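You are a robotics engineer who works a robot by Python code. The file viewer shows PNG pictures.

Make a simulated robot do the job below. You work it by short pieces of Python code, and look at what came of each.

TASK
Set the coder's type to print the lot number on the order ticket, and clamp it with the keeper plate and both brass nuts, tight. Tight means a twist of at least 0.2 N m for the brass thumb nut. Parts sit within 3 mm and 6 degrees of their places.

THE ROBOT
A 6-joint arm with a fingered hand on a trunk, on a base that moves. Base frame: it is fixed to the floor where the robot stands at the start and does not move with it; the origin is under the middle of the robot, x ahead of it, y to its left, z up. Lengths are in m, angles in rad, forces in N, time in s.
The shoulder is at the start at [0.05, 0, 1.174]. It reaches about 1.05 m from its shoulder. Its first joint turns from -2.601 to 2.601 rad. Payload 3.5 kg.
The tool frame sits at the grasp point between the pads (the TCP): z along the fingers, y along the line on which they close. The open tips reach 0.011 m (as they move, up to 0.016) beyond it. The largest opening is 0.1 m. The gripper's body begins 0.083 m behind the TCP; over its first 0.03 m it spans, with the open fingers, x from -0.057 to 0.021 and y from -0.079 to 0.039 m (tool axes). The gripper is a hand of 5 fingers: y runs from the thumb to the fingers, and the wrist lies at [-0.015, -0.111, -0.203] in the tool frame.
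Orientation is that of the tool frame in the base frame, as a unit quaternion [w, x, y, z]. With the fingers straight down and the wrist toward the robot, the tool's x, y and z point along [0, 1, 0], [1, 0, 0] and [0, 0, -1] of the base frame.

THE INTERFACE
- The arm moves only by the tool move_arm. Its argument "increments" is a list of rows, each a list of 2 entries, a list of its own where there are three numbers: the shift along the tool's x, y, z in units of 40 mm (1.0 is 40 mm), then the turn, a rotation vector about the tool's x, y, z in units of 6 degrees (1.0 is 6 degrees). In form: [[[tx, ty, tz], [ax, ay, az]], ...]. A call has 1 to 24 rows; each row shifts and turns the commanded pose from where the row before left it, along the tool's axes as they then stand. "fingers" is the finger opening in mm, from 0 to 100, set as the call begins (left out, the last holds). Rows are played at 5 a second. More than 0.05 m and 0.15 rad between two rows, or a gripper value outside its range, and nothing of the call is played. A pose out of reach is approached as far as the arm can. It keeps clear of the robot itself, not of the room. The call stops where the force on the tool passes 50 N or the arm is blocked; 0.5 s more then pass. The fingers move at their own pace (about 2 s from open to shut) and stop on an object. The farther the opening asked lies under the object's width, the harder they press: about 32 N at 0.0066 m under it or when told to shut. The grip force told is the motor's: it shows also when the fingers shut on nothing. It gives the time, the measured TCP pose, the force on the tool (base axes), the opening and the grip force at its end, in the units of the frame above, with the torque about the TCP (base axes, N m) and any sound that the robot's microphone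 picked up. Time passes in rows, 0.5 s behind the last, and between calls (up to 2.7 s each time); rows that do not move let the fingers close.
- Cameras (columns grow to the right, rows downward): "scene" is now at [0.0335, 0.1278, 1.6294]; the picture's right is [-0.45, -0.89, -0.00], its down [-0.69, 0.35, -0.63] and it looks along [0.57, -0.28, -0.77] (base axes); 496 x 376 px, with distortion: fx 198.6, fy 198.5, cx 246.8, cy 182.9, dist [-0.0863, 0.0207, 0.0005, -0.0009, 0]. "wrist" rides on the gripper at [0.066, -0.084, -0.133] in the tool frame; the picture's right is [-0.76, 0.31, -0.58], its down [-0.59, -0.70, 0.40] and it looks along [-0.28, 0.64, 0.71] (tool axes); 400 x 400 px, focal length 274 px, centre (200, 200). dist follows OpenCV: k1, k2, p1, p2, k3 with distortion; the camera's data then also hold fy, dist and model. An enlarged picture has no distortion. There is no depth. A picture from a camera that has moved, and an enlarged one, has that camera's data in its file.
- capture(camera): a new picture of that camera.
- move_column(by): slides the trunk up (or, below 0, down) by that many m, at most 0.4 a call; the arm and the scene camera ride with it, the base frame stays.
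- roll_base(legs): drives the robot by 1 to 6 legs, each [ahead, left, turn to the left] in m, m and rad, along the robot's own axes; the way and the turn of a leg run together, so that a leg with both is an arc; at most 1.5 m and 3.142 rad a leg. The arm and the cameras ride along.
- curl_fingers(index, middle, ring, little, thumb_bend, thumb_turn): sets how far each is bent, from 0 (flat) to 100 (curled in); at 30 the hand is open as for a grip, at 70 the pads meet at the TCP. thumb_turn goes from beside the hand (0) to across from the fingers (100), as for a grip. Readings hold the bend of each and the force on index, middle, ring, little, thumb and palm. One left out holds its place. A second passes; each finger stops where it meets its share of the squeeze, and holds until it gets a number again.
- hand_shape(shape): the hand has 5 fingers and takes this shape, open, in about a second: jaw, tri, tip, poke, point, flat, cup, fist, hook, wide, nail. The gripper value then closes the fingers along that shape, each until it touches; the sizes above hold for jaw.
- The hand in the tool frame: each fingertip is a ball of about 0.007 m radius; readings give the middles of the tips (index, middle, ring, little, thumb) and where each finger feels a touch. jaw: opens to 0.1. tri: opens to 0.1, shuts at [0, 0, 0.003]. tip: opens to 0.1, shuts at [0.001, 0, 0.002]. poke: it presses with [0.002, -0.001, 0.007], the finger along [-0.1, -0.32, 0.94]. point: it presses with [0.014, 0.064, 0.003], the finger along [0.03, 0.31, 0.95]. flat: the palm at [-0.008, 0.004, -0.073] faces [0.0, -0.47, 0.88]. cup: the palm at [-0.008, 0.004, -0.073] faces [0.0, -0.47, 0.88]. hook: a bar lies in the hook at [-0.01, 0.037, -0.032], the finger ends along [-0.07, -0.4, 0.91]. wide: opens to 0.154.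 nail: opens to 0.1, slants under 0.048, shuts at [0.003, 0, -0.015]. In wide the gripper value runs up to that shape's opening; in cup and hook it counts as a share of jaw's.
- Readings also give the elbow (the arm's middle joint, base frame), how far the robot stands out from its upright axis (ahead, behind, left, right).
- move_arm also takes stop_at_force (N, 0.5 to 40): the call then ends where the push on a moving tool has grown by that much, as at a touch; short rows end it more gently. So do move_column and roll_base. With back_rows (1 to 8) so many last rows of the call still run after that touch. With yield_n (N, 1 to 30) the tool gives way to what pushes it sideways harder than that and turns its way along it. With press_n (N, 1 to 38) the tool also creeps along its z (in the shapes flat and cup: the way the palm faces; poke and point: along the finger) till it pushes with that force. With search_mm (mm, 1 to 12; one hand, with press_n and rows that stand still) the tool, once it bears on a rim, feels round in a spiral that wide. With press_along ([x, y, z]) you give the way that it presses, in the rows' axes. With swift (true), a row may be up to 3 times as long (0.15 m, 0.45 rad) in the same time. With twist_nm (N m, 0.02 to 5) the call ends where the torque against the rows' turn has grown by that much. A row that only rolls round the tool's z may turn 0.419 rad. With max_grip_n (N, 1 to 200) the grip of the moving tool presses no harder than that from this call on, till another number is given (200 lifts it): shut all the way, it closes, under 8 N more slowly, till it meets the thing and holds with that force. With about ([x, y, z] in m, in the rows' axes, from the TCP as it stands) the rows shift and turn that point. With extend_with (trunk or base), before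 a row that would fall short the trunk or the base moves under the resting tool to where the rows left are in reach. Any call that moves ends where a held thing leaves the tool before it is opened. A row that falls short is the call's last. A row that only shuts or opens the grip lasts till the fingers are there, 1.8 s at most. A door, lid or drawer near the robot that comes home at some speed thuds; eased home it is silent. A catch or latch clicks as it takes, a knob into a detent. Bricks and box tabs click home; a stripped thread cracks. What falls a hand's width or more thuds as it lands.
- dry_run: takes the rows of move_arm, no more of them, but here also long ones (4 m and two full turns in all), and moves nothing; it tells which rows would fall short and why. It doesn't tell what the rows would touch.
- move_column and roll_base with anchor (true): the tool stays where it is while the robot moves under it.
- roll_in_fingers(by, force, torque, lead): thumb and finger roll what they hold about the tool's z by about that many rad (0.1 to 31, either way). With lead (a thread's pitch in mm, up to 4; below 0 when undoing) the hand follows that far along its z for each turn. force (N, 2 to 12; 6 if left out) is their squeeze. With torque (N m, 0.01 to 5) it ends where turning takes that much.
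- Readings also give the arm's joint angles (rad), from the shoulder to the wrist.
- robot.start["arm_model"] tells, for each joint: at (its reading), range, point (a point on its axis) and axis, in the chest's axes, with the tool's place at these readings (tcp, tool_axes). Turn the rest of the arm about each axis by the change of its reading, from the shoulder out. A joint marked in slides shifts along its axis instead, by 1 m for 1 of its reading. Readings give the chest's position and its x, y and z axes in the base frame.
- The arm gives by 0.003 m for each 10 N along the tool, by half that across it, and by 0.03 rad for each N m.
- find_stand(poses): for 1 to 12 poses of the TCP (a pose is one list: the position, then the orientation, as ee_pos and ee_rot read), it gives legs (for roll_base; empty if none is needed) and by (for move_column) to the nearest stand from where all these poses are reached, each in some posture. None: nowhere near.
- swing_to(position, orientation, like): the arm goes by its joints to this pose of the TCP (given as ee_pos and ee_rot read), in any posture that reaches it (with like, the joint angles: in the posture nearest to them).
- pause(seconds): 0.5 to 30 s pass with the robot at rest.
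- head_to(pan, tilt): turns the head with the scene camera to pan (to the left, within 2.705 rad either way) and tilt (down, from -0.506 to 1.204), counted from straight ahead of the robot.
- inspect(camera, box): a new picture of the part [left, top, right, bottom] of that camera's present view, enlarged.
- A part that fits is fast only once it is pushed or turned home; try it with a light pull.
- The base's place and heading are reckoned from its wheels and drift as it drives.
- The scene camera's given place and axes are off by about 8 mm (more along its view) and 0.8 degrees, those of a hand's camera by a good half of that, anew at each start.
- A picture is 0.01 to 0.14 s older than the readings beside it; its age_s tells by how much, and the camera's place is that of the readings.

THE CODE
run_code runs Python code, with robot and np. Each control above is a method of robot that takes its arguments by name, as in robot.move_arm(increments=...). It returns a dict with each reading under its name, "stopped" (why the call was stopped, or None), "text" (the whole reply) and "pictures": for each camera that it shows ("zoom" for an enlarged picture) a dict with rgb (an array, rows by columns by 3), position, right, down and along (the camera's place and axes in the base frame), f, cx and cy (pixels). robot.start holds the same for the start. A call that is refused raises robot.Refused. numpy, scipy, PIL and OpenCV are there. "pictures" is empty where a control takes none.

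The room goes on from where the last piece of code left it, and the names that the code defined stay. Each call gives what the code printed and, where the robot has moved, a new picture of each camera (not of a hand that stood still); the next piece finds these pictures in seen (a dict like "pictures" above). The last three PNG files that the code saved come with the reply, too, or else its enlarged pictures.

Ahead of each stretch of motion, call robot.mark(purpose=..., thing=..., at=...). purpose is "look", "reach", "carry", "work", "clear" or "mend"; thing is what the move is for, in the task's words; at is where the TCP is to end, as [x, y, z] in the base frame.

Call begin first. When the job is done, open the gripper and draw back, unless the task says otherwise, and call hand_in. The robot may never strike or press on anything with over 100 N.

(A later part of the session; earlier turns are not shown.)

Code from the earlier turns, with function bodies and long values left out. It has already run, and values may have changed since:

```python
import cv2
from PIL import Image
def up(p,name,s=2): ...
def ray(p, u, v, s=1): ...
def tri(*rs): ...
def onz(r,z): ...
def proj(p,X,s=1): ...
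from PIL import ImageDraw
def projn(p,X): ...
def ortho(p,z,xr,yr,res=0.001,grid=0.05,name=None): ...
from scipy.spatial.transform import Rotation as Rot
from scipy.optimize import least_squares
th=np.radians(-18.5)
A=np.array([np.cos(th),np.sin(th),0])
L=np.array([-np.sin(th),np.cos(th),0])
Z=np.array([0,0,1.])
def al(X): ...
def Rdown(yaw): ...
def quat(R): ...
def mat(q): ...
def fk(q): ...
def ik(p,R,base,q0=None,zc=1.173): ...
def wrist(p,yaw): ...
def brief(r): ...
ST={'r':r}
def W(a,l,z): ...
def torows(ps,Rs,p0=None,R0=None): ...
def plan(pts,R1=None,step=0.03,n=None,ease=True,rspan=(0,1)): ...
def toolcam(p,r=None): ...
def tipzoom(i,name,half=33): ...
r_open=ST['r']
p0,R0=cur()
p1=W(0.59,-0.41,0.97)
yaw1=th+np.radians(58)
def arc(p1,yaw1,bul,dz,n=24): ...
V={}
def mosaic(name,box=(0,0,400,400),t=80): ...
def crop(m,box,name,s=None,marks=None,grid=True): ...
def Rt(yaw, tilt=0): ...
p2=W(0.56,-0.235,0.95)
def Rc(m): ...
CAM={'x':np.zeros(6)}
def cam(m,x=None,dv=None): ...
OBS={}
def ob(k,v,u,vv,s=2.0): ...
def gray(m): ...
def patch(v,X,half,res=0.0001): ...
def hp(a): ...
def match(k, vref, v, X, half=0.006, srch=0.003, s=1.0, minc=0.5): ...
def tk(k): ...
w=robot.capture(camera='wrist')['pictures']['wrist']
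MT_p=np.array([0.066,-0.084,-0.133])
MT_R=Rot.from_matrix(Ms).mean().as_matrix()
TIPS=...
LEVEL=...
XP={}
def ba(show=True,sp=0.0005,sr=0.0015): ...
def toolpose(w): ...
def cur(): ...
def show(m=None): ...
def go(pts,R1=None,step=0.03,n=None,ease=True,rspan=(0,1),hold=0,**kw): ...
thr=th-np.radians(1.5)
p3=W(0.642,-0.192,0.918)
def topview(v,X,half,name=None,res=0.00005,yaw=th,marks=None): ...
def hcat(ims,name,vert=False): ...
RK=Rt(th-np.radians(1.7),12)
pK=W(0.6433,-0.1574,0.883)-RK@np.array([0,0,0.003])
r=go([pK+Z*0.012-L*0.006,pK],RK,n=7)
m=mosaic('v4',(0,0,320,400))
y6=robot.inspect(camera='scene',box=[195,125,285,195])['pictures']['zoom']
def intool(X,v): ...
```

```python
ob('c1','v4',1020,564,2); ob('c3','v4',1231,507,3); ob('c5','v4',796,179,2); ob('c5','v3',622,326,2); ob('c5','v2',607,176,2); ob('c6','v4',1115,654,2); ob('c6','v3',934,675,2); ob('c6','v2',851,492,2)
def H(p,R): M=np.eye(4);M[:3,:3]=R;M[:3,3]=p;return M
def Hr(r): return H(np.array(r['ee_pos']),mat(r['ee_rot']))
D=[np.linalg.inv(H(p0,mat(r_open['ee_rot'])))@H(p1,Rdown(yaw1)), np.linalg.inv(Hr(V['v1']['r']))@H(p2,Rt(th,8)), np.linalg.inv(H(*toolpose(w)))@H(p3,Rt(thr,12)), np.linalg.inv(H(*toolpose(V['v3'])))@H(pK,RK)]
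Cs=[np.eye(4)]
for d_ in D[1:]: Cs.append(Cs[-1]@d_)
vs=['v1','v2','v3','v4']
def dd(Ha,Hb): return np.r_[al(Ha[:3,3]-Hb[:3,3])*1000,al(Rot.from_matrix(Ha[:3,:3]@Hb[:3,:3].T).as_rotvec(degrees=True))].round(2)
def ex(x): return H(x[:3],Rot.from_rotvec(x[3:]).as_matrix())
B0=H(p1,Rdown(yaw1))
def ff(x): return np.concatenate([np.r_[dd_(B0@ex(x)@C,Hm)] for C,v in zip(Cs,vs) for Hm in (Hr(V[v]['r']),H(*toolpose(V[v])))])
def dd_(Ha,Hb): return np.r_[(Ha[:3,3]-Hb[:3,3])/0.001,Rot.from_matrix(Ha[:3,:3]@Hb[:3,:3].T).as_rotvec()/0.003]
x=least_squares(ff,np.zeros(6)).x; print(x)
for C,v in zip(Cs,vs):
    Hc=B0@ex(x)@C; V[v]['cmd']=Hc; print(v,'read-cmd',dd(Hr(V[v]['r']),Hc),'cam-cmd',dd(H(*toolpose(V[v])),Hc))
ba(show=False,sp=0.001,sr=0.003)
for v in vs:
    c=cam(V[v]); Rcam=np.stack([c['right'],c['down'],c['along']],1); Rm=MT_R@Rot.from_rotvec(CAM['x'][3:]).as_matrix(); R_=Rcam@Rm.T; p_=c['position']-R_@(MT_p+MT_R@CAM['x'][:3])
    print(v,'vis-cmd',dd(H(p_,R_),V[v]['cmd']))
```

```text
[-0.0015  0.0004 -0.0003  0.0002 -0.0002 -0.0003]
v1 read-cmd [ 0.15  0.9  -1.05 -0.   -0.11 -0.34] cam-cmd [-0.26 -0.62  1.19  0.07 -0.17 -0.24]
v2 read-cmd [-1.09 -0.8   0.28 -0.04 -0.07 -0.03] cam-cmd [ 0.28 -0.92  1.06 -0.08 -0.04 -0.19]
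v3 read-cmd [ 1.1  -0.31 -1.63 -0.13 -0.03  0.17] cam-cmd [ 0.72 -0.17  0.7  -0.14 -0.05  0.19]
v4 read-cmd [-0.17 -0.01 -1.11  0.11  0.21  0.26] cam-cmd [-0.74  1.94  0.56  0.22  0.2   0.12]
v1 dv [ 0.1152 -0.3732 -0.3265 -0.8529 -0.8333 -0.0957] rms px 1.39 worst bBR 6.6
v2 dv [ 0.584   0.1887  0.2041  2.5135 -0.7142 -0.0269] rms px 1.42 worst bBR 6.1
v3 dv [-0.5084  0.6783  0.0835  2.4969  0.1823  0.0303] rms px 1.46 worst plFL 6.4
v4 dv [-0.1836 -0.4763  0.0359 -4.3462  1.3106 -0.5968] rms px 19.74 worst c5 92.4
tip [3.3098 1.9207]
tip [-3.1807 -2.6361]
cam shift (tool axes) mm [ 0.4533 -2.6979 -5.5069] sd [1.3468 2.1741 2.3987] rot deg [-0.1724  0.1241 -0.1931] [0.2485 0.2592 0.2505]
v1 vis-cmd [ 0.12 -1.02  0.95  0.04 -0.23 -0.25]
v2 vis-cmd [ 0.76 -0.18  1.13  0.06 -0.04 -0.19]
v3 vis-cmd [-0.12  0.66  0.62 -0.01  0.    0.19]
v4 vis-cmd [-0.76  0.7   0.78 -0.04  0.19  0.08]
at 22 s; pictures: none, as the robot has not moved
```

```python
ob('c5','v4',796,279,2); ba(show=False,sp=0.0007,sr=0.002); print(intool(XP['K']-A*0.0004-Z*0.010,'v4'))
CMD={'H':V['v4']['cmd']}
def play(rows,**kw):
    r=robot.move_arm(increments=rows,**kw); ST['r']=r; brief(r)
    for t,a in rows: CMD['H']=CMD['H']@H(np.array(t)*0.04,Rot.from_rotvec(np.array(a)*np.radians(6)).as_matrix())
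    return r
ZR=[[0,0,0],[0,0,0]]
robot.mark(purpose='reach',thing='type K',at=(pK+A*0.0015).tolist())
r=play([[[-0.0004/0.04,0.0017/0.04,0],[0,0,0]],ZR,ZR,ZR,ZR],fingers=0,max_grip_n=16); print(r['text'])
m=mosaic('v5',(80,160,240,320)); m['cmd']=CMD['H']
crop(m,(700,1000,1200,1500),'a.png',s=2)
```

```text
v1 dv [ 0.0305 -0.303  -0.0981 -0.6113 -0.6415 -0.1749] rms px 1.41 worst bBR 6.8
v2 dv [ 0.4864  0.2572  0.1172  1.084  -0.3039  0.0866] rms px 1.29 worst bBR 6.3
v3 dv [-0.1134  0.7577 -0.1554  1.5049  0.9605 -0.1252] rms px 1.46 worst plFL 6.7
v4 dv [-0.3914 -0.6959  0.1362 -1.5886 -0.2483 -0.1207] rms px 1.26 worst plFL 4.0
tip [3.8292 1.054 ]
tip [-3.4631 -1.8151]
cam shift (tool axes) mm [ 1.2004 -3.9477 -7.3226] sd [1.2428 2.0871 2.2132] rot deg [-0.2289  0.0686 -0.1294] [0.2111 0.2188 0.2155]
[-0.0003  0.0014  0.0036]
t 23.6 stop None pos [0.5599, -0.3543, 0.8842] rot [-0.063, 0.815, 0.569, 0.085] F [-1.2, 0.0, -0.3] T [0.02, 0.04, 0.01] open 0.0251 grip 16.0
time_s: 23.6
ee_pos: [0.5599, -0.3543, 0.8842]
ee_rot: [-0.063, 0.815, 0.569, 0.085]
ft_force: [-1.2, 0.0, -0.3]
mean force: [-0.66, 0.47, 0.19]
wrist_torque: [0.02, 0.04, 0.01]
opening: 0.0251
gripper_force: 16.0
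shape: tip
bend: [65.0, 93.0, 95.0, 97.0, 62.0, 100.0]
finger forces: [7.1, 0.1, 0.0, 0.0, 9.1, 0.0]
fingertips: [[0.0015, 0.0148, 0.0034], [-0.0098, -0.0132, -0.0345], [-0.0238, -0.017, -0.0428], [-0.0319, -0.016, -0.0512], [-0.0004, -0.0154, 0.0018]]
touch: [[0.0008, 0.0112, 0.0008], -, -, -, [0.0, -0.0099, 0.0029]]
joint angles: [-0.443, 1.436, 0.0, 0.215, -0.414, -0.876, 1.047]
elbow: [0.3498, -0.4119, 1.0946]
joints allow a turn about the tool's z of: [1.222, -2.269]
trunk travel left (down, up): [-0.669, 0.041]
robot x, y, heading: [-0.2329, -0.667, 0.004]
stands out: [0.831, 0.342, 0.398, 0.31]
chest position: [-0.234, -0.6673, 1.1725]
chest axes: [[1.0, 0.0033, 0.0006], [-0.0033, 1.0, -0.0014], [-0.0006, 0.0014, 1.0]]
head pan, tilt: [0.148, 0.848]
a.png origin 700 1000 scale 2
at 24 s; pictures: scene, wrist, a.png
```

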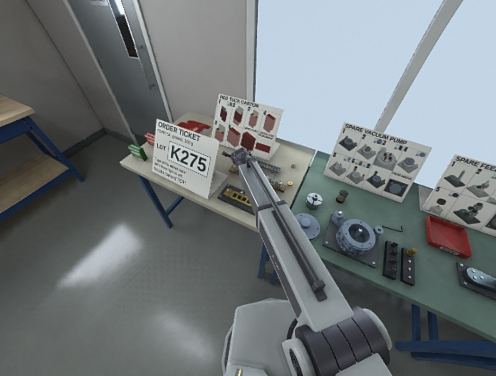

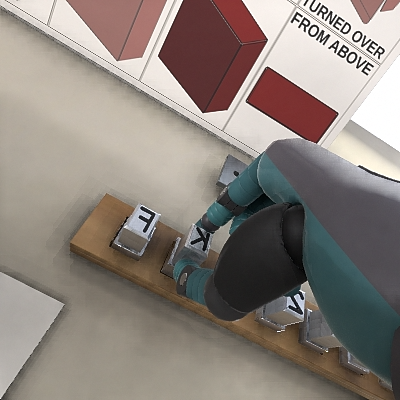

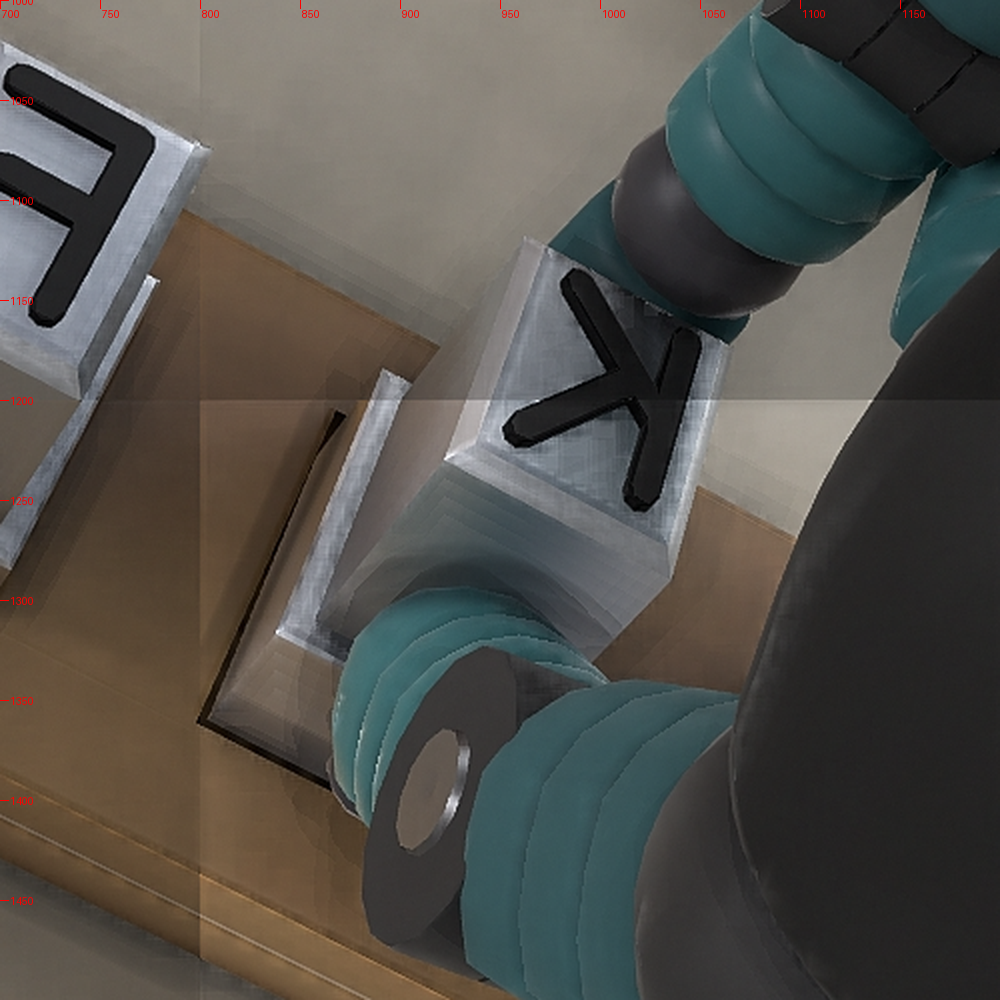

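```python
# model frame: x = right, y = away, z = up, origin at the middle of the lower chamfer edge of the top
def mpts(d):
    bw,bd,bh,fw,fd=d
    o={}
    for nm,sx,sy in(('BL',-1,1),('BR',1,1),('FR',1,-1),('FL',-1,-1)):
        o['t'+nm]=np.array([sx*bw/2,sy*bd/2,0]);o['b'+nm]=np.array([sx*bw/2,sy*bd/2,-bh]);o['f'+nm]=np.array([sx*fw/2,sy*fd/2,-bh-0.0005])
    return o
RW=np.stack([-L,A,Z],1)
k3={'tBL':(674,1127.3),'tBR':(771.3,1178.3),'tFR':(710.3,1294),'tFL':(606.3,1240),'bFL':(580.3,1292.3),'bFR':(675.7,1341.7),'fBL':(637.7,1169.3),'fBR':(749.7,1228.7),'fFR':(681,1360.7),'fFL':(559.7,1297.7)}
k4={'tBL':(959,1146),'tBR':(1062,1200),'tFR':(1020,1331),'tFL':(906,1270),'bFL':(853,1324),'bFR':(953,1380),'fBL':(894,1189),'fFL':(829,1329)}
k5={'tBL':(963,1119),'tBR':(1066,1171.5),'tFR':(1035,1290.5),'tFL':(922,1228),'bFL':(859,1311.5),'fBL':(892.5,1184.5),'fFL':(837.5,1315.5)}
def f(x):
    M=mpts(x[4:9]); R=RW@Rot.from_euler('z',x[3]).as_matrix(); res=[]
    for v,kk in(('v3',k3),('v4',k4)):
        for n,uv in kk.items(): res+=list(proj(cam(V[v]),x[:3]+R@M[n])-uv)
    res.append((x[2]-(XP['K'][2]-0.002))/0.0003)
    return res
s=least_squares(f,np.r_[XP['K'],0,.016,.02,.02,.02,.024],x_scale=0.001); print(al(s.x[:3]),np.degrees(s.x[3]),s.x[4:]*1000,np.round(s.fun,1)); DIM=s.x[4:]; K0=s.x[:4]
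zr=XP['rackFL'][2]
print([al(onz(ray(cam(V['v3']),*uv),zr)) for uv in((544.7,1316.3),(674,1383),(626,1179),(747,1242.7))])
print(match('F','v4','v5',XP['F'],half=.005,srch=0.004)); ob('rackFL','v5',70*5,249*5,8)
def camtool():
    Rm=MT_R@Rot.from_rotvec(CAM['x'][3:]).as_matrix()
    return dict(f=V['v1']['f'],cx=1000.,cy=1000.,position=MT_p+MT_R@CAM['x'][:3],right=Rm[:,0],down=Rm[:,1],along=Rm[:,2])
def fitheld(kk,Rtool,dep=None):
    M=mpts(DIM); c=camtool()
    def f(x):
        R=Rtool.T@RW@Rot.from_rotvec(x[3:]).as_matrix()
        res=[e for n,uv in kk.items() for e in proj(c,x[:3]+R@M[n])-uv]
        if dep is not None: res.append((np.linalg.norm(x[:3]-c['position'])-dep)/0.0003)
        return res
    s=least_squares(f,np.array([0,0,-0.005,0,0,0]),x_scale=[.001]*3+[.03]*3)
    print('top in tool',s.x[:3]*1000,'rot about right/away/up deg',np.degrees(s.x[3:]),'res',np.round(s.fun,1)); return s.x
fitheld(k4,RK); x5=fitheld(k5,RK)
```

```text
[ 0.643  -0.1563  0.8907] -1.3913656154677612 [15.7178 19.7615 20.4075 20.0518 23.6145] [ 0.7 -0.5 -0.6  0.9 -0.3 -0.6  0.5 -1.4 -0.1 -1.3  0.  -0.7 -0.1 -0.2  0.9  1.4  1.  -0.5 -0.2 -1.4 -0.4 -1.9  0.1  0.7 -2.4 -0.7 -0.3  1.  -1.5
  2.   1.5 -0.3 -0.1  0.1  1.4  3.4  0.6]
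[array([ 0.6308, -0.1454,  0.8618]), array([ 0.6303, -0.1671,  0.8618]), array([ 0.6566, -0.1456,  0.8618]), array([ 0.6563, -0.1676,  0.8618])]
(array([-0.0001, -0.0003,  0.    ]), np.float32(0.9835809))
top in tool [ 1.1841  1.5068 -3.8033] rot about right/away/up deg [ 0.1194  0.3673 -1.4444] res [ 0.9 -1.8  0.3  1.4 -2.2 -0.9  1.1  0.3 -1.7  0.7  0.4 -1.2 -0.1 -0.5  1.3  1.9]
top in tool [ 3.0202  4.691  -6.6229] rot about right/away/up deg [-9.1962 -0.9414 -1.2452] res [ 0.3 -1.5  0.7  1.6 -0.3 -1.7 -0.4  1.6 -0.1 -1.1 -0.7  0.2  0.5  0.9]
at 24 s; pictures: none, as the robot has not moved
```

```python
def cur(): return CMD['H'][:3,3].copy(),CMD['H'][:3,:3].copy()
def campose(): return toolpose(robot.capture(camera='wrist')['pictures']['wrist'])
def show():
    p,R=campose(); print('  cmd',al(cur()[0]),'read',al(np.array(ST['r']['ee_pos'])),'cam',al(p),'cam-cmd rot',al(Rot.from_matrix(R@cur()[1].T).as_rotvec(degrees=True)).round(2), 'fing',ST['r']['finger forces'])
def go(pts,R1=None,step=0.03,n=None,ease=True,rspan=(0,1),hold=0,**kw):
    ps,Rs=plan(pts,R1,step,n,ease,rspan)
    r=play(torows(ps,Rs)+[ZR]*hold,**kw); show(); return r
def anchor():
    p,R=campose(); pr,Rr=np.array(ST['r']['ee_pos']),mat(ST['r']['ee_rot'])
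    CMD['H']=H((p+pr)/2,Rot.from_matrix([R,Rr]).mean().as_matrix())
pc,_=cur()
robot.mark(purpose='carry',thing='type K',at=(pc+Z*0.052+A*0.02-L*0.012).tolist())
r=go([pc+Z*0.012,pc+Z*0.03+A*0.012-L*0.003,pc+Z*0.052+A*0.02-L*0.012],n=8)
print(r['fingertips'],r.get('touch'))
m=mosaic('v6',(80,160,240,320)); m['cmd']=CMD['H']
crop(m,(700,1000,1200,1500),'a.png',s=2)
```

```text
t 25.6 stop None pos [0.5752, -0.3723, 0.9361] rot [-0.063, 0.815, 0.569, 0.086] F [0.6, 0.6, -0.6] T [0.0, 0.03, -0.01] open 0.0217 grip 15.5
  cmd [ 0.6643 -0.1702  0.9372] read [ 0.6636 -0.1705  0.9361] cam [ 0.6645 -0.1693  0.9393] cam-cmd rot [0.11 0.14 0.13] fing [12.7, 0.1, 0.0, 0.0, 12.8, 0.0]
[[0.0015, 0.0148, 0.0034], [-0.0074, -0.0166, -0.0487], [-0.0233, -0.019, -0.0543], [-0.0322, -0.0171, -0.0633], [0.0003, -0.0142, 0.002]] [[0.0008, 0.0113, 0.0029], None, None, None, [-0.0002, -0.0089, 0.0018]]
a.png origin 700 1000 scale 2
at 26 s; pictures: scene, wrist, a.png
```

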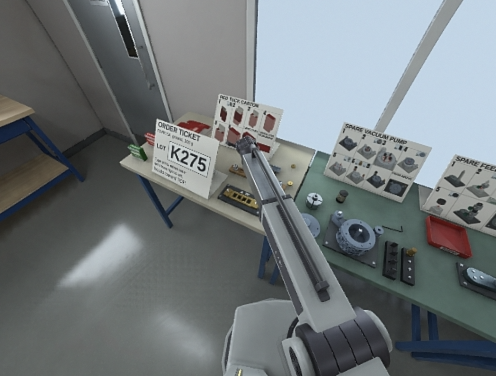

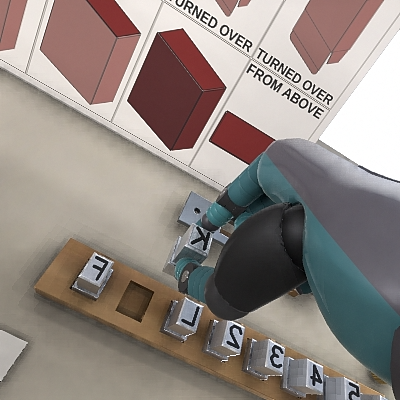

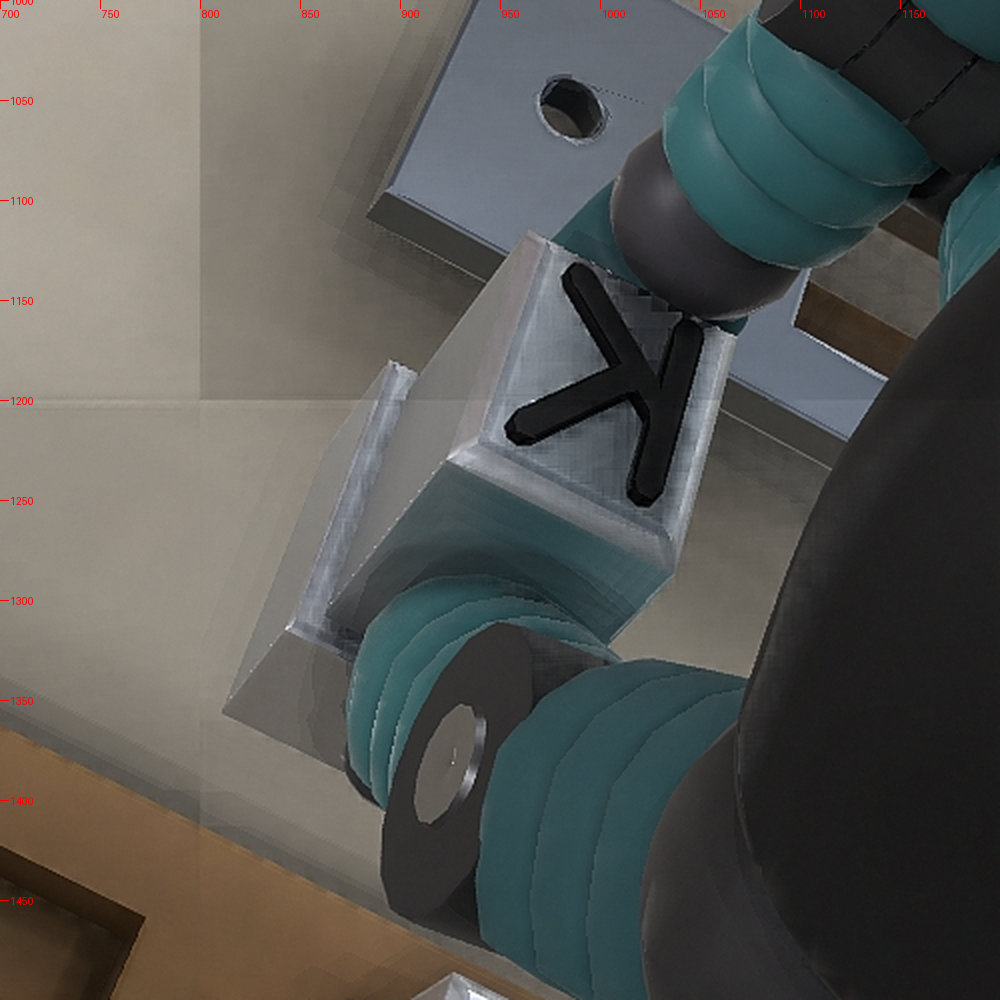

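```python
m=mosaic('v6',(0,160,400,400)); m['cmd']=CMD['H']
for k in ('F','L','2'): print(k,match(k,'v2','v6',XP[k],half=.006,srch=0.004))
print(match('4','v3','v6',XP['4'],half=.005,srch=0.004))
ob('holeL','v6',986,1055,2); ob('plFL','v6',894,1095,3); ob('winFL','v6',1097,1163,2)
ba(show=False,sp=0.0008,sr=0.0025)
for k in('F','K','L','2','4','holeL','tri','TOP','pk4BL'): print(k,al(XP[k]))
k6={'tBL':(964.5,1115),'tBR':(1069,1168),'tFR':(1037,1287),'tFL':(923,1228),'bFL':(863,1305),'bFR':(1000,1323),'fBL':(894.5,1180),'fFL':(843,1314)}
del k6['bFR']
x6=fitheld(k6,RK)
Rh=RK.T@RW@Rot.from_rotvec(x6[3:]).as_matrix()
for h in (0.030,0.032,0.034,0.036): print(h,proj(camtool(),x6[:3]+Rh@np.array([-DIM[3]/2,-DIM[4]/2,-h])))
```

```text
F (array([0.0011, 0.    , 0.    ]), np.float32(0.87455046))
L (array([ 0.0006, -0.0004,  0.    ]), np.float32(0.81428957))
2 (array([ 0.0007, -0.0009,  0.    ]), np.float32(0.87472826))
(array([ 0.0005, -0.0014,  0.    ]), np.float32(0.9680905))
v1 dv [ 0.0338 -0.385  -0.0802 -1.007  -1.1742 -0.0608] rms px 1.3 worst bBR 6.6
v2 dv [ 0.5009  0.2398  0.312   1.1669 -0.5431 -0.0642] rms px 1.21 worst bBR 6.2
v3 dv [-0.0795  0.8497  0.1891  1.2543  1.0083 -0.3513] rms px 1.72 worst plFL 7.7
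v4 dv [-0.3654 -0.5762  0.3752 -2.4633 -0.5728 -0.2389] rms px 1.51 worst rackFL 5.4
v5 dv [ 0.2307  0.172   0.0185  0.5047 -0.5978 -0.2237] rms px 15.54 worst rackFL 31.0
v6 dv [-0.3101 -0.245  -0.9203  1.0149  1.3122  0.4682] rms px 1.32 worst plFL 4.2
tip [3.7304 1.1909]
tip [-3.4203 -1.9722]
cam shift (tool axes) mm [ 0.964  -3.7878 -6.8523] sd [1.2483 2.0921 2.2411] rot deg [-0.174   0.0872 -0.1376] [0.2169 0.2267 0.2119]
F [ 0.6453 -0.1202  0.8924]
K [ 0.6439 -0.1565  0.8925]
L [ 0.6427 -0.1935  0.8924]
2 [ 0.6419 -0.2304  0.8926]
4 [ 0.6393 -0.3074  0.8926]
holeL [ 0.7476 -0.1752  0.8679]
tri [ 0.5111 -0.2279  0.8644]
TOP [ 0.5135 -0.2572  0.8644]
pk4BL [ 0.4853 -0.1985  0.8744]
top in tool [ 2.6091  5.7048 -5.9629] rot about right/away/up deg [-7.798  -1.2987 -0.4882] res [ 0.3 -0.6 -0.5  0.4 -0.3 -1.   0.5  0.7  0.1  1.7  0.6 -0.4 -0.7 -0.9]
0.03 [ 818.7919 1344.1724]
0.032 [ 813.8191 1350.737 ]
0.034 [ 808.9174 1357.2076]
0.036 [ 804.0854 1363.5863]
at 26 s; pictures: 166_zoom.png, 167_zoom.png, 168_zoom.png
```

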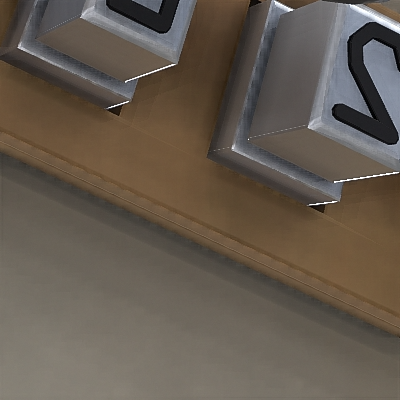

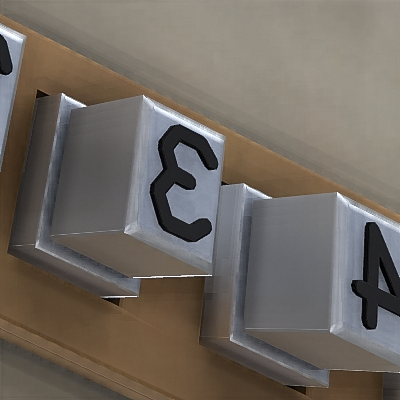

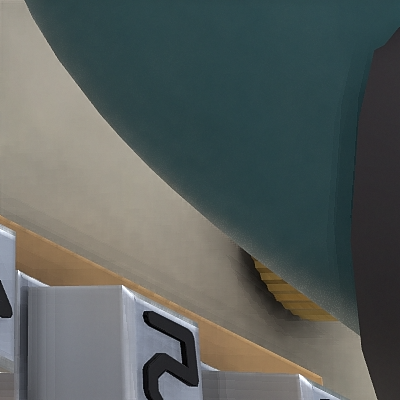

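```python
del OBS['rackFL']['v5']; del OBS['F']['v5']
EXTRA={}   # name -> (x0, fun(xe, camx, cams, X, ki))
def ctool(x):
    Rm=MT_R@Rot.from_rotvec(x[3:6]).as_matrix()
    return dict(f=V['v1']['f'],cx=1000.,cy=1000.,position=MT_p+MT_R@x[:3],right=Rm[:,0],down=Rm[:,1],along=Rm[:,2])
def ex_type(xe,cx,cams,X,ki):
    M=mpts(xe[4:9]); R=RW@Rot.from_euler('z',xe[3]).as_matrix(); res=[]
    for v,kk in(('v3',k3),('v4',k4)):
        res+=list(((projn(cams[v],np.array([xe[:3]+R@M[n] for n in kk]))-np.array(list(kk.values())))/1.5).ravel())
    res.append((xe[2]-(X[ki['K'],2]-0.002))/0.0007)
    c=ctool(cx)
    for kk,xx,mid in((k5,xe[9:15],[0.0005,0.0002,0.0022]),(k6,xe[15:21],[0.0006,0.0007,0.0025])):
        Rh=RK.T@RW@Rot.from_rotvec(xx[3:]).as_matrix()
        res+=list(((projn(c,np.array([xx[:3]+Rh@M[n] for n in kk]))-np.array(list(kk.values())))/1.5).ravel())
        res.append(((np.array(mid)-xx[:3])@Rh[:,1])/TOUCH_S[0])
    return np.array(res)
TOUCH_S=[0.001]
EXTRA['type']=[np.r_[K0,DIM,x5,x6],ex_type]
GROUP={}  # view -> base group; a group other than 0 gets a free planar offset
GOFF={}
def ba(show=True,sp=0.0008,sr=0.0025,keys=None):
    ks=[k for k in OBS if len(OBS[k])>=2]; vs=sorted({v for k in ks for v in OBS[k]})
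    ki={k:i for i,k in enumerate(ks)}; nv=len(vs); nX=3*len(ks); o=6+6*nv
    en=list(EXTRA); eo=np.cumsum([o+nX]+[len(EXTRA[n][0]) for n in en])
    x0=np.r_[CAM['x'],np.concatenate([V[v].get('dv',np.zeros(6)) for v in vs]),np.concatenate([XP[k] if k in XP else tk(k) for k in ks]),np.concatenate([EXTRA[n][0] for n in en])]
    per={v:np.array([(ki[k],)+OBS[k][v] for k in ks if v in OBS[k]]) for v in vs}
    def f(x,rep=False):
        X=x[o:o+nX].reshape(-1,3); res=[x[:3]/np.array([0.004,0.004,0.010]),x[3:6]/0.008]; cams={}
        for i,v in enumerate(vs):
            dv=x[6+6*i:12+6*i]; res+=[dv[:3]/sp,dv[3:]/sr]; c=cams[v]=cam(V[v],x[:6],dv); a=per[v]
            e=projn(c,X[a[:,0].astype(int)])-a[:,1:3]; res.append((e/a[:,3:4]).ravel())
            if rep: print(v,'dv',(dv*1000).round(2),'rms px',np.sqrt((e**2).mean()).round(2),'worst',ks[int(a[np.abs(e).max(1).argmax(),0])],np.abs(e).max().round(1))
        c=ctool(x)
        for T_,uv,s in TIPS:
            e=proj(c,T_)-np.array(uv); res.append(e/s)
            if rep: print('tip',e)
        for g in LEVEL:
            z=np.array([X[ki[k],2] for k in g if k in ki])
            if len(z)>1: res.append((z-z.mean())/0.0003)
        for j,n in enumerate(en):
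            e=EXTRA[n][1](x[eo[j]:eo[j+1]],x[:6],cams,X,ki); res.append(e)
            if rep: print(n,'rms',np.sqrt((e**2).mean()).round(2),'max',np.abs(e).max().round(1))
        return np.concatenate(res)
    s=least_squares(f,x0,loss='soft_l1',f_scale=2.0,x_scale=0.001,max_nfev=30); x=s.x
    f(x,True); CAM['x']=x[:6]; C=np.linalg.pinv(s.jac.T@s.jac); sd=np.sqrt(np.diag(C))
    print('cost',s.cost,'cam shift (tool axes) mm',MT_R@x[:3]*1000,'own',x[:3]*1000,'sd',np.sqrt(np.diag(MT_R@C[:3,:3]@MT_R.T))*1000,'rot deg',np.degrees(x[3:6]),np.degrees(sd[3:6]))
    for i,v in enumerate(vs): V[v]['dv']=x[6+6*i:12+6*i]
    for j,n in enumerate(en): EXTRA[n][0]=x[eo[j]:eo[j+1]]
    for k in ks:
        XP[k]=x[o:o+nX].reshape(-1,3)[ki[k]]
        if show and (keys is None or k in keys): print(k,al(XP[k]))
for ts in (0.1,0.001):
    TOUCH_S[0]=ts; ba(keys=('F','K','2','4','tri','pk4BL','holeL','bBL','bBR','sheet'))
    xe=EXTRA['type'][0]; print('dims',xe[4:9]*1000,'held',xe[15:18]*1000,np.degrees(xe[18:21]))
Image.new('RGB',(8,8)).save('a.png')
```

```text
v1 dv [ 0.04 -0.25  0.04 -0.54 -1.17  0.3 ] rms px 1.29 worst bBR 6.4
v2 dv [ 0.25  0.14  0.38  1.08 -0.69 -0.35] rms px 1.21 worst bBR 5.9
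v3 dv [ 0.09  0.76  0.1   1.53  0.8  -0.58] rms px 1.73 worst plFL 7.7
v4 dv [-0.27 -0.36  0.32 -2.91 -0.21 -0.3 ] rms px 1.15 worst plFL 3.0
v6 dv [-0.11 -0.24 -0.95  1.14  0.89  0.57] rms px 1.31 worst plFL 4.1
tip [4.0408 0.0315]
tip [-4.0846 -0.5288]
type rms 0.64 max 2.1
cost 32.58438411339953 cam shift (tool axes) mm [ 2.1489 -5.8554 -9.0223] own [  1.7749  -0.7446 -10.7982] sd [1.2995 2.232  2.413 ] rot deg [-0.1693  0.138  -0.1807] [0.2096 0.2182 0.212 ]
F [ 0.6439 -0.1194  0.8938]
K [ 0.6425 -0.156   0.894 ]
2 [ 0.6405 -0.2302  0.894 ]
holeL [ 0.7467 -0.1747  0.8694]
bBL [ 0.5162 -0.1442  0.8689]
bBR [ 0.513  -0.3517  0.8689]
pk4BL [ 0.4832 -0.1981  0.8754]
tri [ 0.5092 -0.2277  0.8655]
4 [ 0.6379 -0.3076  0.8941]
sheet [ 0.5911 -0.1016  0.8521]
dims [15.8038 19.8751 20.4026 20.0798 23.7506] held [ 3.4335  4.0486 -7.7397] [-7.9562 -1.3057 -0.4873]
v1 dv [ 0.09 -0.09  0.08 -0.3  -1.27  0.53] rms px 1.28 worst bBR 6.2
v2 dv [ 0.07  0.03  0.43  0.87 -0.62 -0.51] rms px 1.2 worst bBR 5.8
v3 dv [ 0.12  0.71  0.08  1.47  0.79 -0.63] rms px 1.74 worst plFL 7.7
v4 dv [-0.22 -0.36  0.22 -2.93 -0.18 -0.29] rms px 1.15 worst plFL 3.0
v6 dv [-0.06 -0.25 -0.92  1.11  0.81  0.61] rms px 1.31 worst plFL 4.1
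tip [ 4.1851 -0.8575]
tip [-4.5251  0.2705]
type rms 0.64 max 2.1
cost 32.89545119960471 cam shift (tool axes) mm [  2.7836  -7.2539 -10.4331] own [  1.6777  -0.6978 -12.8808] sd [0.9901 1.2225 1.5077] rot deg [-0.1392  0.1483 -0.2021] [0.2053 0.2179 0.2104]
F [ 0.6429 -0.1191  0.8949]
K [ 0.6415 -0.1557  0.8951]
2 [ 0.6395 -0.2302  0.8951]
holeL [ 0.7459 -0.1744  0.8705]
bBL [ 0.5148 -0.1439  0.8699]
bBR [ 0.5118 -0.352   0.8698]
pk4BL [ 0.4818 -0.1979  0.8763]
tri [ 0.5079 -0.2276  0.8664]
4 [ 0.637  -0.3078  0.8952]
sheet [ 0.5899 -0.1012  0.8532]
dims [15.8251 19.9158 20.3958 20.1166 23.7921] held [ 4.0925  2.733  -9.2189] [-8.0011 -1.351  -0.5007]
at 26 s; pictures: a.png
```

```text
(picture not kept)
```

```python
DIM=EXTRA['type'][0][4:9].copy(); xh=EXTRA['type'][0][15:21]
HELD={'p':xh[:3].copy(),'R':RK.T@RW@Rot.from_rotvec(xh[3:]).as_matrix()}; HT=0.0336
def tool_for(pbottom,yaw):
    Rt_=RW@Rot.from_euler('z',yaw).as_matrix(); R=Rt_@HELD['R'].T
    return pbottom+Z*HT-R@HELD['p'],R
ph,Rh_=tool_for(W(0.468,-0.2864,0.8664),np.radians(-0.83))
print(ik(ph,Rh_,(-0.233,-0.667,0.004),q0=ST['r']['joint angles']),ik(ph,Rh_,(-0.2505,-0.7192,0.004),q0=ST['r']['joint angles']))
p4,R4=tool_for(W(0.51,-0.275,0.906),np.radians(-0.83))
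robot.mark(purpose='carry',thing='type K',at=p4.tolist())
r=robot.roll_base(legs=[[-0.0177,-0.0521,0]]); ST['r']=r; brief(r); print(r['robot x, y, heading']); anchor(); show()
pc,_=cur()
r=go([p4],R4,step=0.025)
m=mosaic('v7',(0,80,320,400)); m['cmd']=CMD['H']
crop(m,(0,900,1400,2000),'a.png',s=0.8)
```

```text
(array([-0.5442,  1.3403,  0.    , -0.017 , -0.6899, -0.7632,  1.341 ]), np.float64(6.727329505309409e-10)) (array([-0.6159,  1.36  ,  0.    ,  0.0254, -0.7143, -0.8235,  1.3981]), np.float64(2.7755575615628914e-15))
t 26.9 stop None pos [0.5566, -0.4248, 0.9356] rot [-0.063, 0.815, 0.569, 0.086] F [0.1, 0.5, -1.2] T [-0.02, 0.01, 0.03] open 0.0217 grip 16.0
[-0.2519, -0.7208, 0.005]
  cmd [ 0.6631 -0.2262  0.9369] read [ 0.6626 -0.2262  0.9356] cam [ 0.6636 -0.2262  0.9381] cam-cmd rot [ 0.04 -0.03 -0.09] fing [12.7, 0.1, 0.0, 0.0, 12.9, 0.0]
t 29.2 stop None pos [0.3957, -0.4227, 0.9285] rot [-0.013, 0.809, 0.572, 0.137] F [-0.4, 0.1, 0.6] T [0.03, -0.01, 0.0] open 0.0209 grip 16.3
  cmd [ 0.5086 -0.2768  0.9294] read [ 0.5094 -0.2753  0.9285] cam [ 0.5089 -0.2763  0.9305] cam-cmd rot [0.17 0.16 0.18] fing [12.5, 0.0, 0.0, 0.0, 12.6, 0.0]
a.png origin 0 900 scale 0.8
at 29 s; pictures: scene, wrist, a.png
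```

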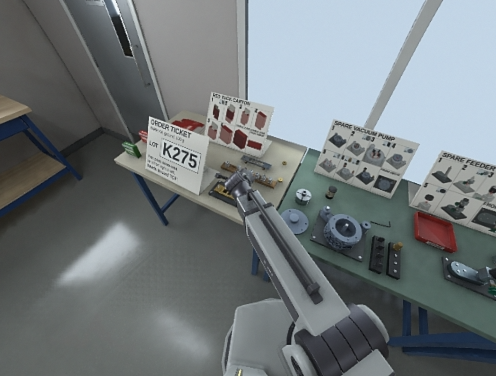

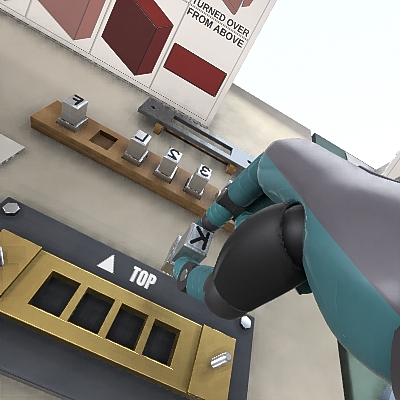

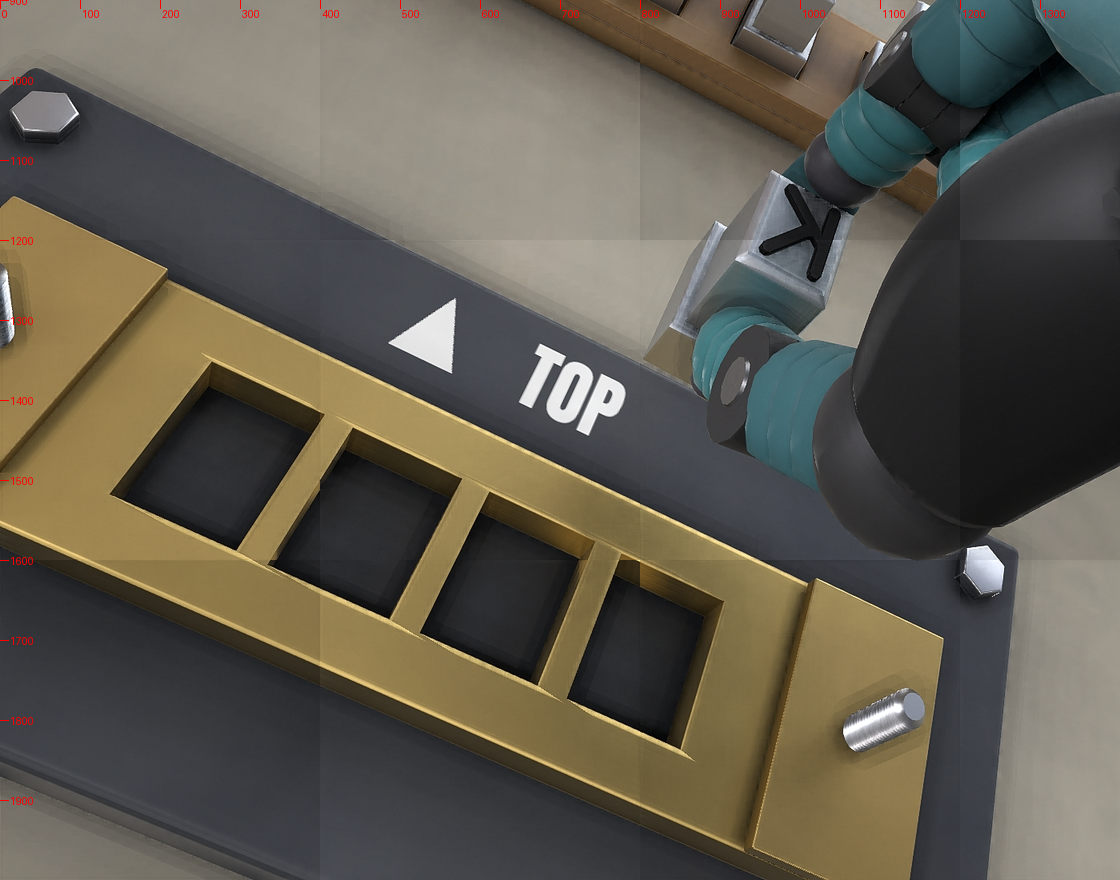

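```python
for k,h in (('F',.006),('L',.006),('2',.006),('TOP',.012),('tri',.010)): print(k,match(k,'v2','v7',XP[k],half=h,srch=0.005))
crop(m,(100,1320,600,1720),'a.png',s=2); crop(m,(480,1480,1180,1900),'b.png',s=1.6); crop(m,(750,1050,1150,1450),'c.png',s=2.5)
```

```text
F (array([-0.0005, -0.0005,  0.    ]), np.float32(0.84898984))
L (array([ 0.0004, -0.0004,  0.    ]), np.float32(0.8517036))
2 (array([-0.0002, -0.0004,  0.    ]), np.float32(0.92900616))
TOP (array([ 0.0001, -0.0006,  0.    ]), np.float32(0.99373686))
tri (array([ 0.0001, -0.0005,  0.    ]), np.float32(0.9959557))
a.png origin 100 1320 scale 2
b.png origin 480 1480 scale 1.6
c.png origin 750 1050 scale 2.5
at 29 s; pictures: a.png, b.png, c.png
```

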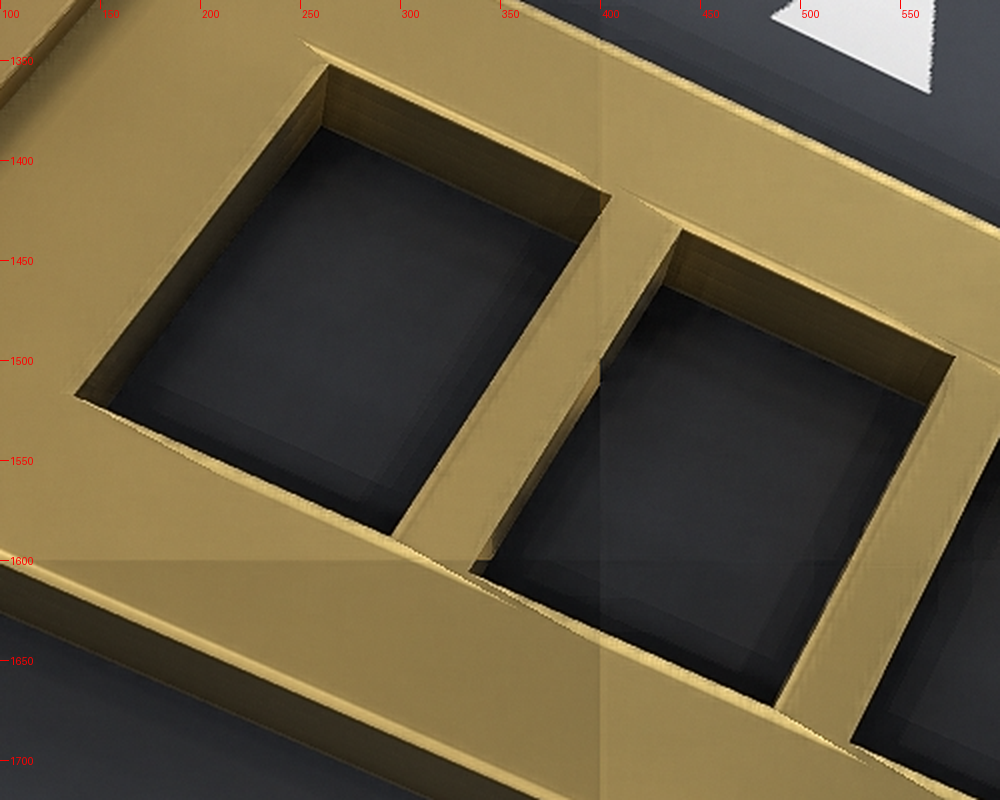

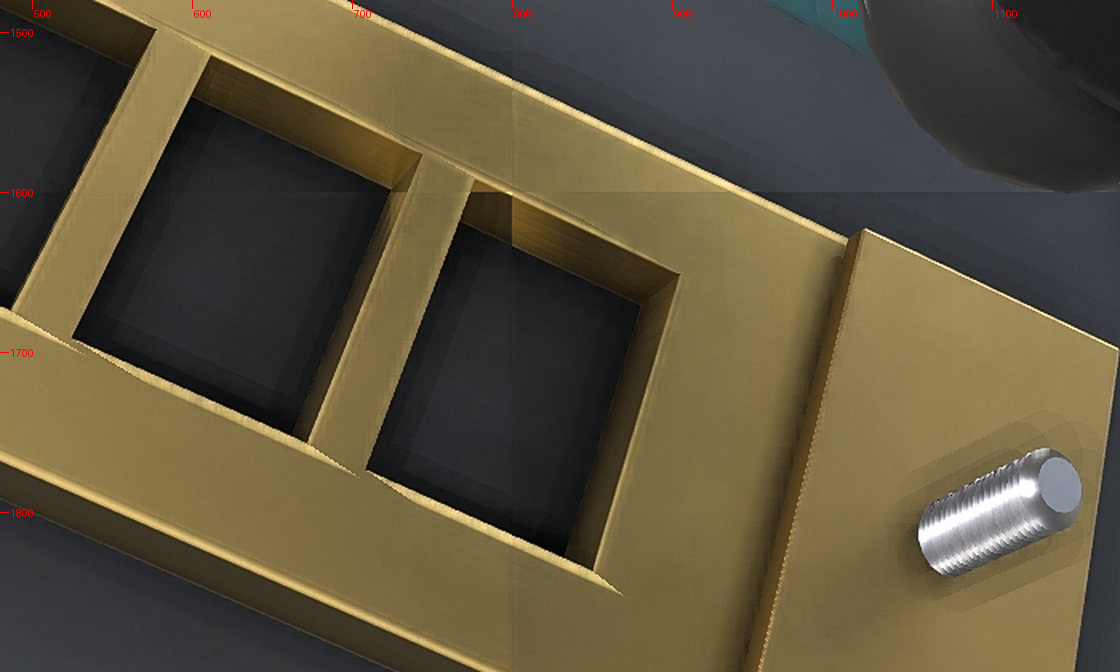

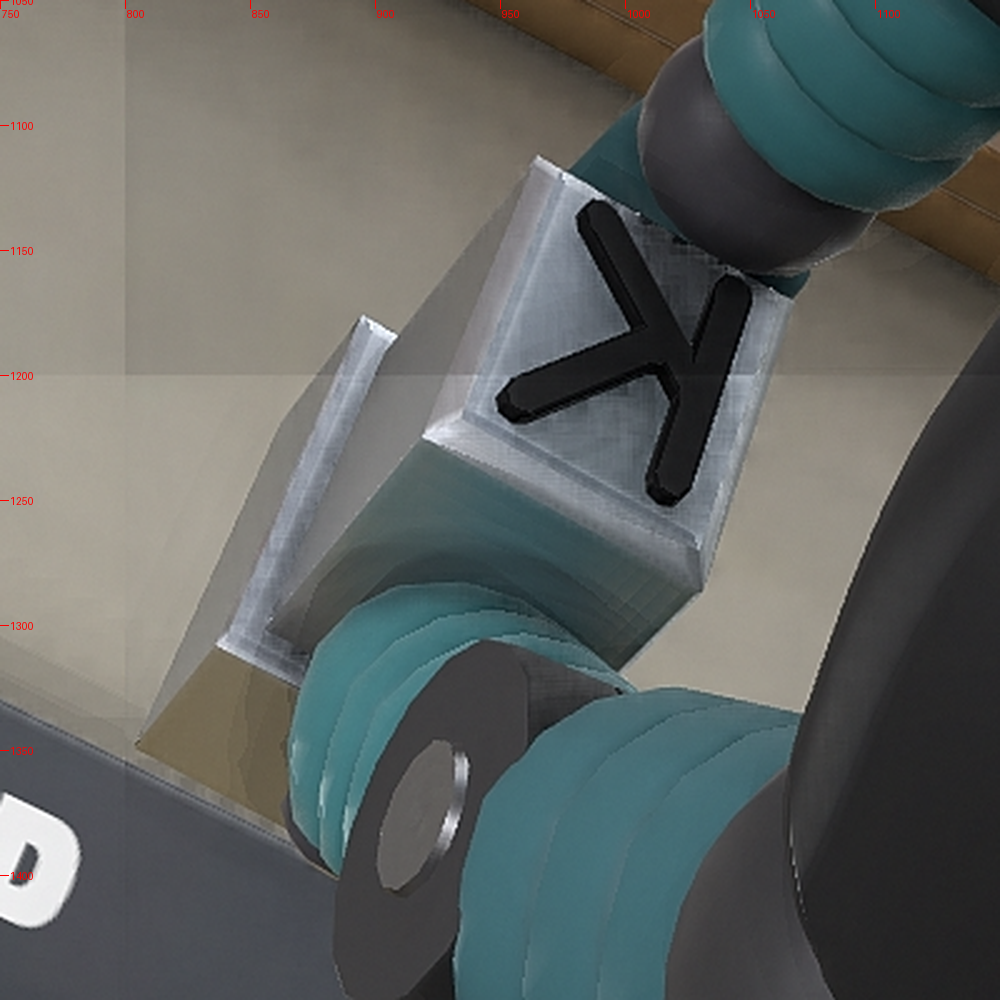

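```python
PK={'v7':{(4,'BL'):(264.5,1352.5),(4,'BR'):(405.5,1418.5),(4,'FR'):(295.5,1588),(4,'FL'):(137.5,1518),(3,'BL'):(441,1435),(3,'BR'):(577.5,1498.5),(3,'FR'):(487,1673.5),(3,'FL'):(334,1605.5),(2,'BL'):(611.3,1515.6),(2,'BR'):(743.8,1576.9),(2,'FR'):(671.9,1755.6),(2,'FL'):(525,1691.9),(1,'BL'):(775,1591.9),(1,'BR'):(905,1651.9),(1,'FR'):(851.3,1835.6),(1,'FL'):(708.8,1773.1)},
    'v2':{(4,'BL'):(279,1779),(4,'BR'):(422,1846),(3,'BL'):(454.5,1864.5),(3,'BR'):(590,1930),(2,'BL'):(621,1951),(4,'FL'):(147,1994.5)},
    'v1':{(4,'BL'):(95.5,299.5),(4,'BR'):(80.5,376),(3,'BL'):(77,396),(3,'BR'):(60.5,480)}}
SG={'BL':(-1,1),'BR':(1,1),'FR':(1,-1),'FL':(-1,-1),'C':(0,0)}
def pkpt(xe,i,c):
    R=RW@Rot.from_euler('z',xe[3]).as_matrix(); sx,sy=SG[c]
    return xe[:3]+R@np.array([(2.5-i)*xe[4]+sx*xe[5]/2,sy*xe[6]/2,0])
def ex_pk(xe,cx,cams,X,ki):
    return np.concatenate([((projn(cams[v],np.array([pkpt(xe,*k) for k in o]))-np.array(list(o.values())))/1.5).ravel() for v,o in PK.items()])
EXTRA['pk']=[np.r_[W(0.469,-0.247,0.876),-0.014,0.026,0.021,0.025],ex_pk]
del OBS['pk4BL']
ob('bBL','v7',56,1041,2); ob('padBL','v7',18,1146,3); ob('padBR','v7',210,1235,3)
ob('triA','v7',570,1272,2); ob('triB','v7',485,1329,2); ob('triC','v7',565,1367,2); ob('bBR','v7',1229,1612,3); ob('bBR','v2',1228,1976,6)
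ob('holeL','v7',770,543,5)
ba(keys=('F','K','2','4','tri','holeL','bBL','bBR','padBL'))
xp=EXTRA['pk'][0]; print(al(xp[:3]),np.degrees(xp[3]),xp[4:]*1000); DIM=EXTRA['type'][0][4:9].copy(); print(DIM*1000)
_mp=mpts
def mpts(d):
    o=_mp(d)
    for nm,(sx,sy) in SG.items(): o['g'+nm]=np.array([sx*d[3]/2,sy*d[4]/2,-HT])
    return o
k7={'tBL':(964,1112),'tBR':(1067.6,1169.6),'tFR':(1030.8,1286.4),'tFL':(918.8,1224.8),'bFL':(858,1299.2),'fBL':(894.8,1176.8),'fFL':(836.8,1307.6),'gFL':(804,1348),'gBL':(860,1224.4)}
x7=fitheld(k7,R4); print(HELD['p']*1000)
c7=cam(V['v7']); print('floor depth', [al(onz(ray(c7,261,1383.5),z)) -al(pkpt(xp,4,'BL')) for z in (0.866,0.868)])
Image.new('RGB',(8,8)).save('a.png')
```

```text
v1 dv [ 0.03 -0.05  0.28 -0.32 -1.45  0.01] rms px 0.98 worst plFL 3.0
v2 dv [ 0.1  -0.19  0.36  0.53 -0.56  0.16] rms px 1.72 worst bBR 10.3
v3 dv [ 0.14  0.72  0.02  1.22  0.97 -0.47] rms px 1.74 worst plFL 7.7
v4 dv [-0.25 -0.34  0.2  -3.01  0.02 -0.1 ] rms px 1.14 worst plFL 2.9
v6 dv [-0.04 -0.26 -0.96  0.97  0.88  0.62] rms px 1.32 worst plFL 4.2
v7 dv [ 0.02  0.17 -0.02  1.08 -0.51 -0.25] rms px 1.23 worst holeL 5.5
tip [ 4.1351 -0.8344]
tip [-4.4049  0.252 ]
type rms 0.64 max 2.1
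pk rms 0.59 max 2.8
cost 42.18257483995107 cam shift (tool axes) mm [  2.5649  -7.1104 -10.6485] own [  2.0116  -0.7555 -12.8806] sd [0.9065 1.12   1.4153] rot deg [-0.1546  0.0547 -0.1956] [0.185  0.188  0.1837]
F [ 0.6428 -0.1191  0.895 ]
K [ 0.6414 -0.1557  0.8952]
2 [ 0.6395 -0.2301  0.8951]
holeL [ 0.746  -0.1744  0.8702]
bBL [ 0.5147 -0.1442  0.8701]
bBR [ 0.5111 -0.3522  0.8701]
tri [ 0.5078 -0.2277  0.8668]
padBL [ 0.4922 -0.1562  0.8804]
4 [ 0.637  -0.3077  0.8952]
[ 0.4687 -0.2475  0.8766] -1.0031978468334781 [25.9747 20.7504 24.5569]
[15.8227 19.8987 20.4349 20.1202 23.7789]
top in tool [ 4.1319  3.2185 -8.4302] rot about right/away/up deg [-0.1866  0.8497 -2.5996] res [ 0.8  0.9 -1.   0.8 -0.1 -1.4  0.6 -1.1 -0.5  2.2 -0.6  0.4 -0.1 -0.6 -0.5  1.6  1.4 -2.9]
[ 4.0925  2.733  -9.2189]
floor depth [array([ 0.0004,  0.0001, -0.0106]), array([-0.0004, -0.0003, -0.0086])]
at 29 s; pictures: a.png
```

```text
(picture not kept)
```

```python
def vispose(v):
    c=cam(V[v]); Rcam=np.stack([c['right'],c['down'],c['along']],1); Rm=MT_R@Rot.from_rotvec(CAM['x'][3:]).as_matrix(); R_=Rcam@Rm.T
    return H(c['position']-R_@(MT_p+MT_R@CAM['x'][:3]),R_)
print(dd(vispose('v7'),CMD['H']))
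CMD['H']=vispose('v7')
HELD={'p':x7[:3].copy(),'R':R4.T@RW@Rot.from_rotvec(x7[3:]).as_matrix()}
p5,R5=tool_for(pkpt(xp,1,'C')+Z*0.003,xp[3])
robot.mark(purpose='carry',thing='type K',at=(p5-Z*0.013).tolist())
r=go([p5+Z*0.012+A*0.008,p5],R5,n=8,rspan=(0,0.7))
m=mosaic('v8',(0,160,240,400)); m['cmd']=CMD['H']
crop(m,(750,1050,1150,1450),'a.png',s=2.5); crop(m,(150,850,950,1450),'b.png',s=1.3)
```

```text
[0.31 0.79 1.02 0.23 0.16 0.16]
t 31.2 stop None pos [0.3508, -0.4227, 0.9027] rot [-0.005, 0.802, 0.583, 0.13] F [-0.1, -0.6, -0.4] T [0.02, -0.01, -0.03] open 0.0212 grip 16.2
  cmd [ 0.4661 -0.2887  0.9037] read [ 0.4668 -0.2895  0.9027] cam [ 0.4662 -0.2892  0.9043] cam-cmd rot [-0.26 -0.2  -0.14] fing [12.4, 0.1, 0.1, 0.0, 12.6, 0.0]
a.png origin 750 1050 scale 2.5
b.png origin 150 850 scale 1.3
at 31 s; pictures: scene, wrist, a.png, b.png
```

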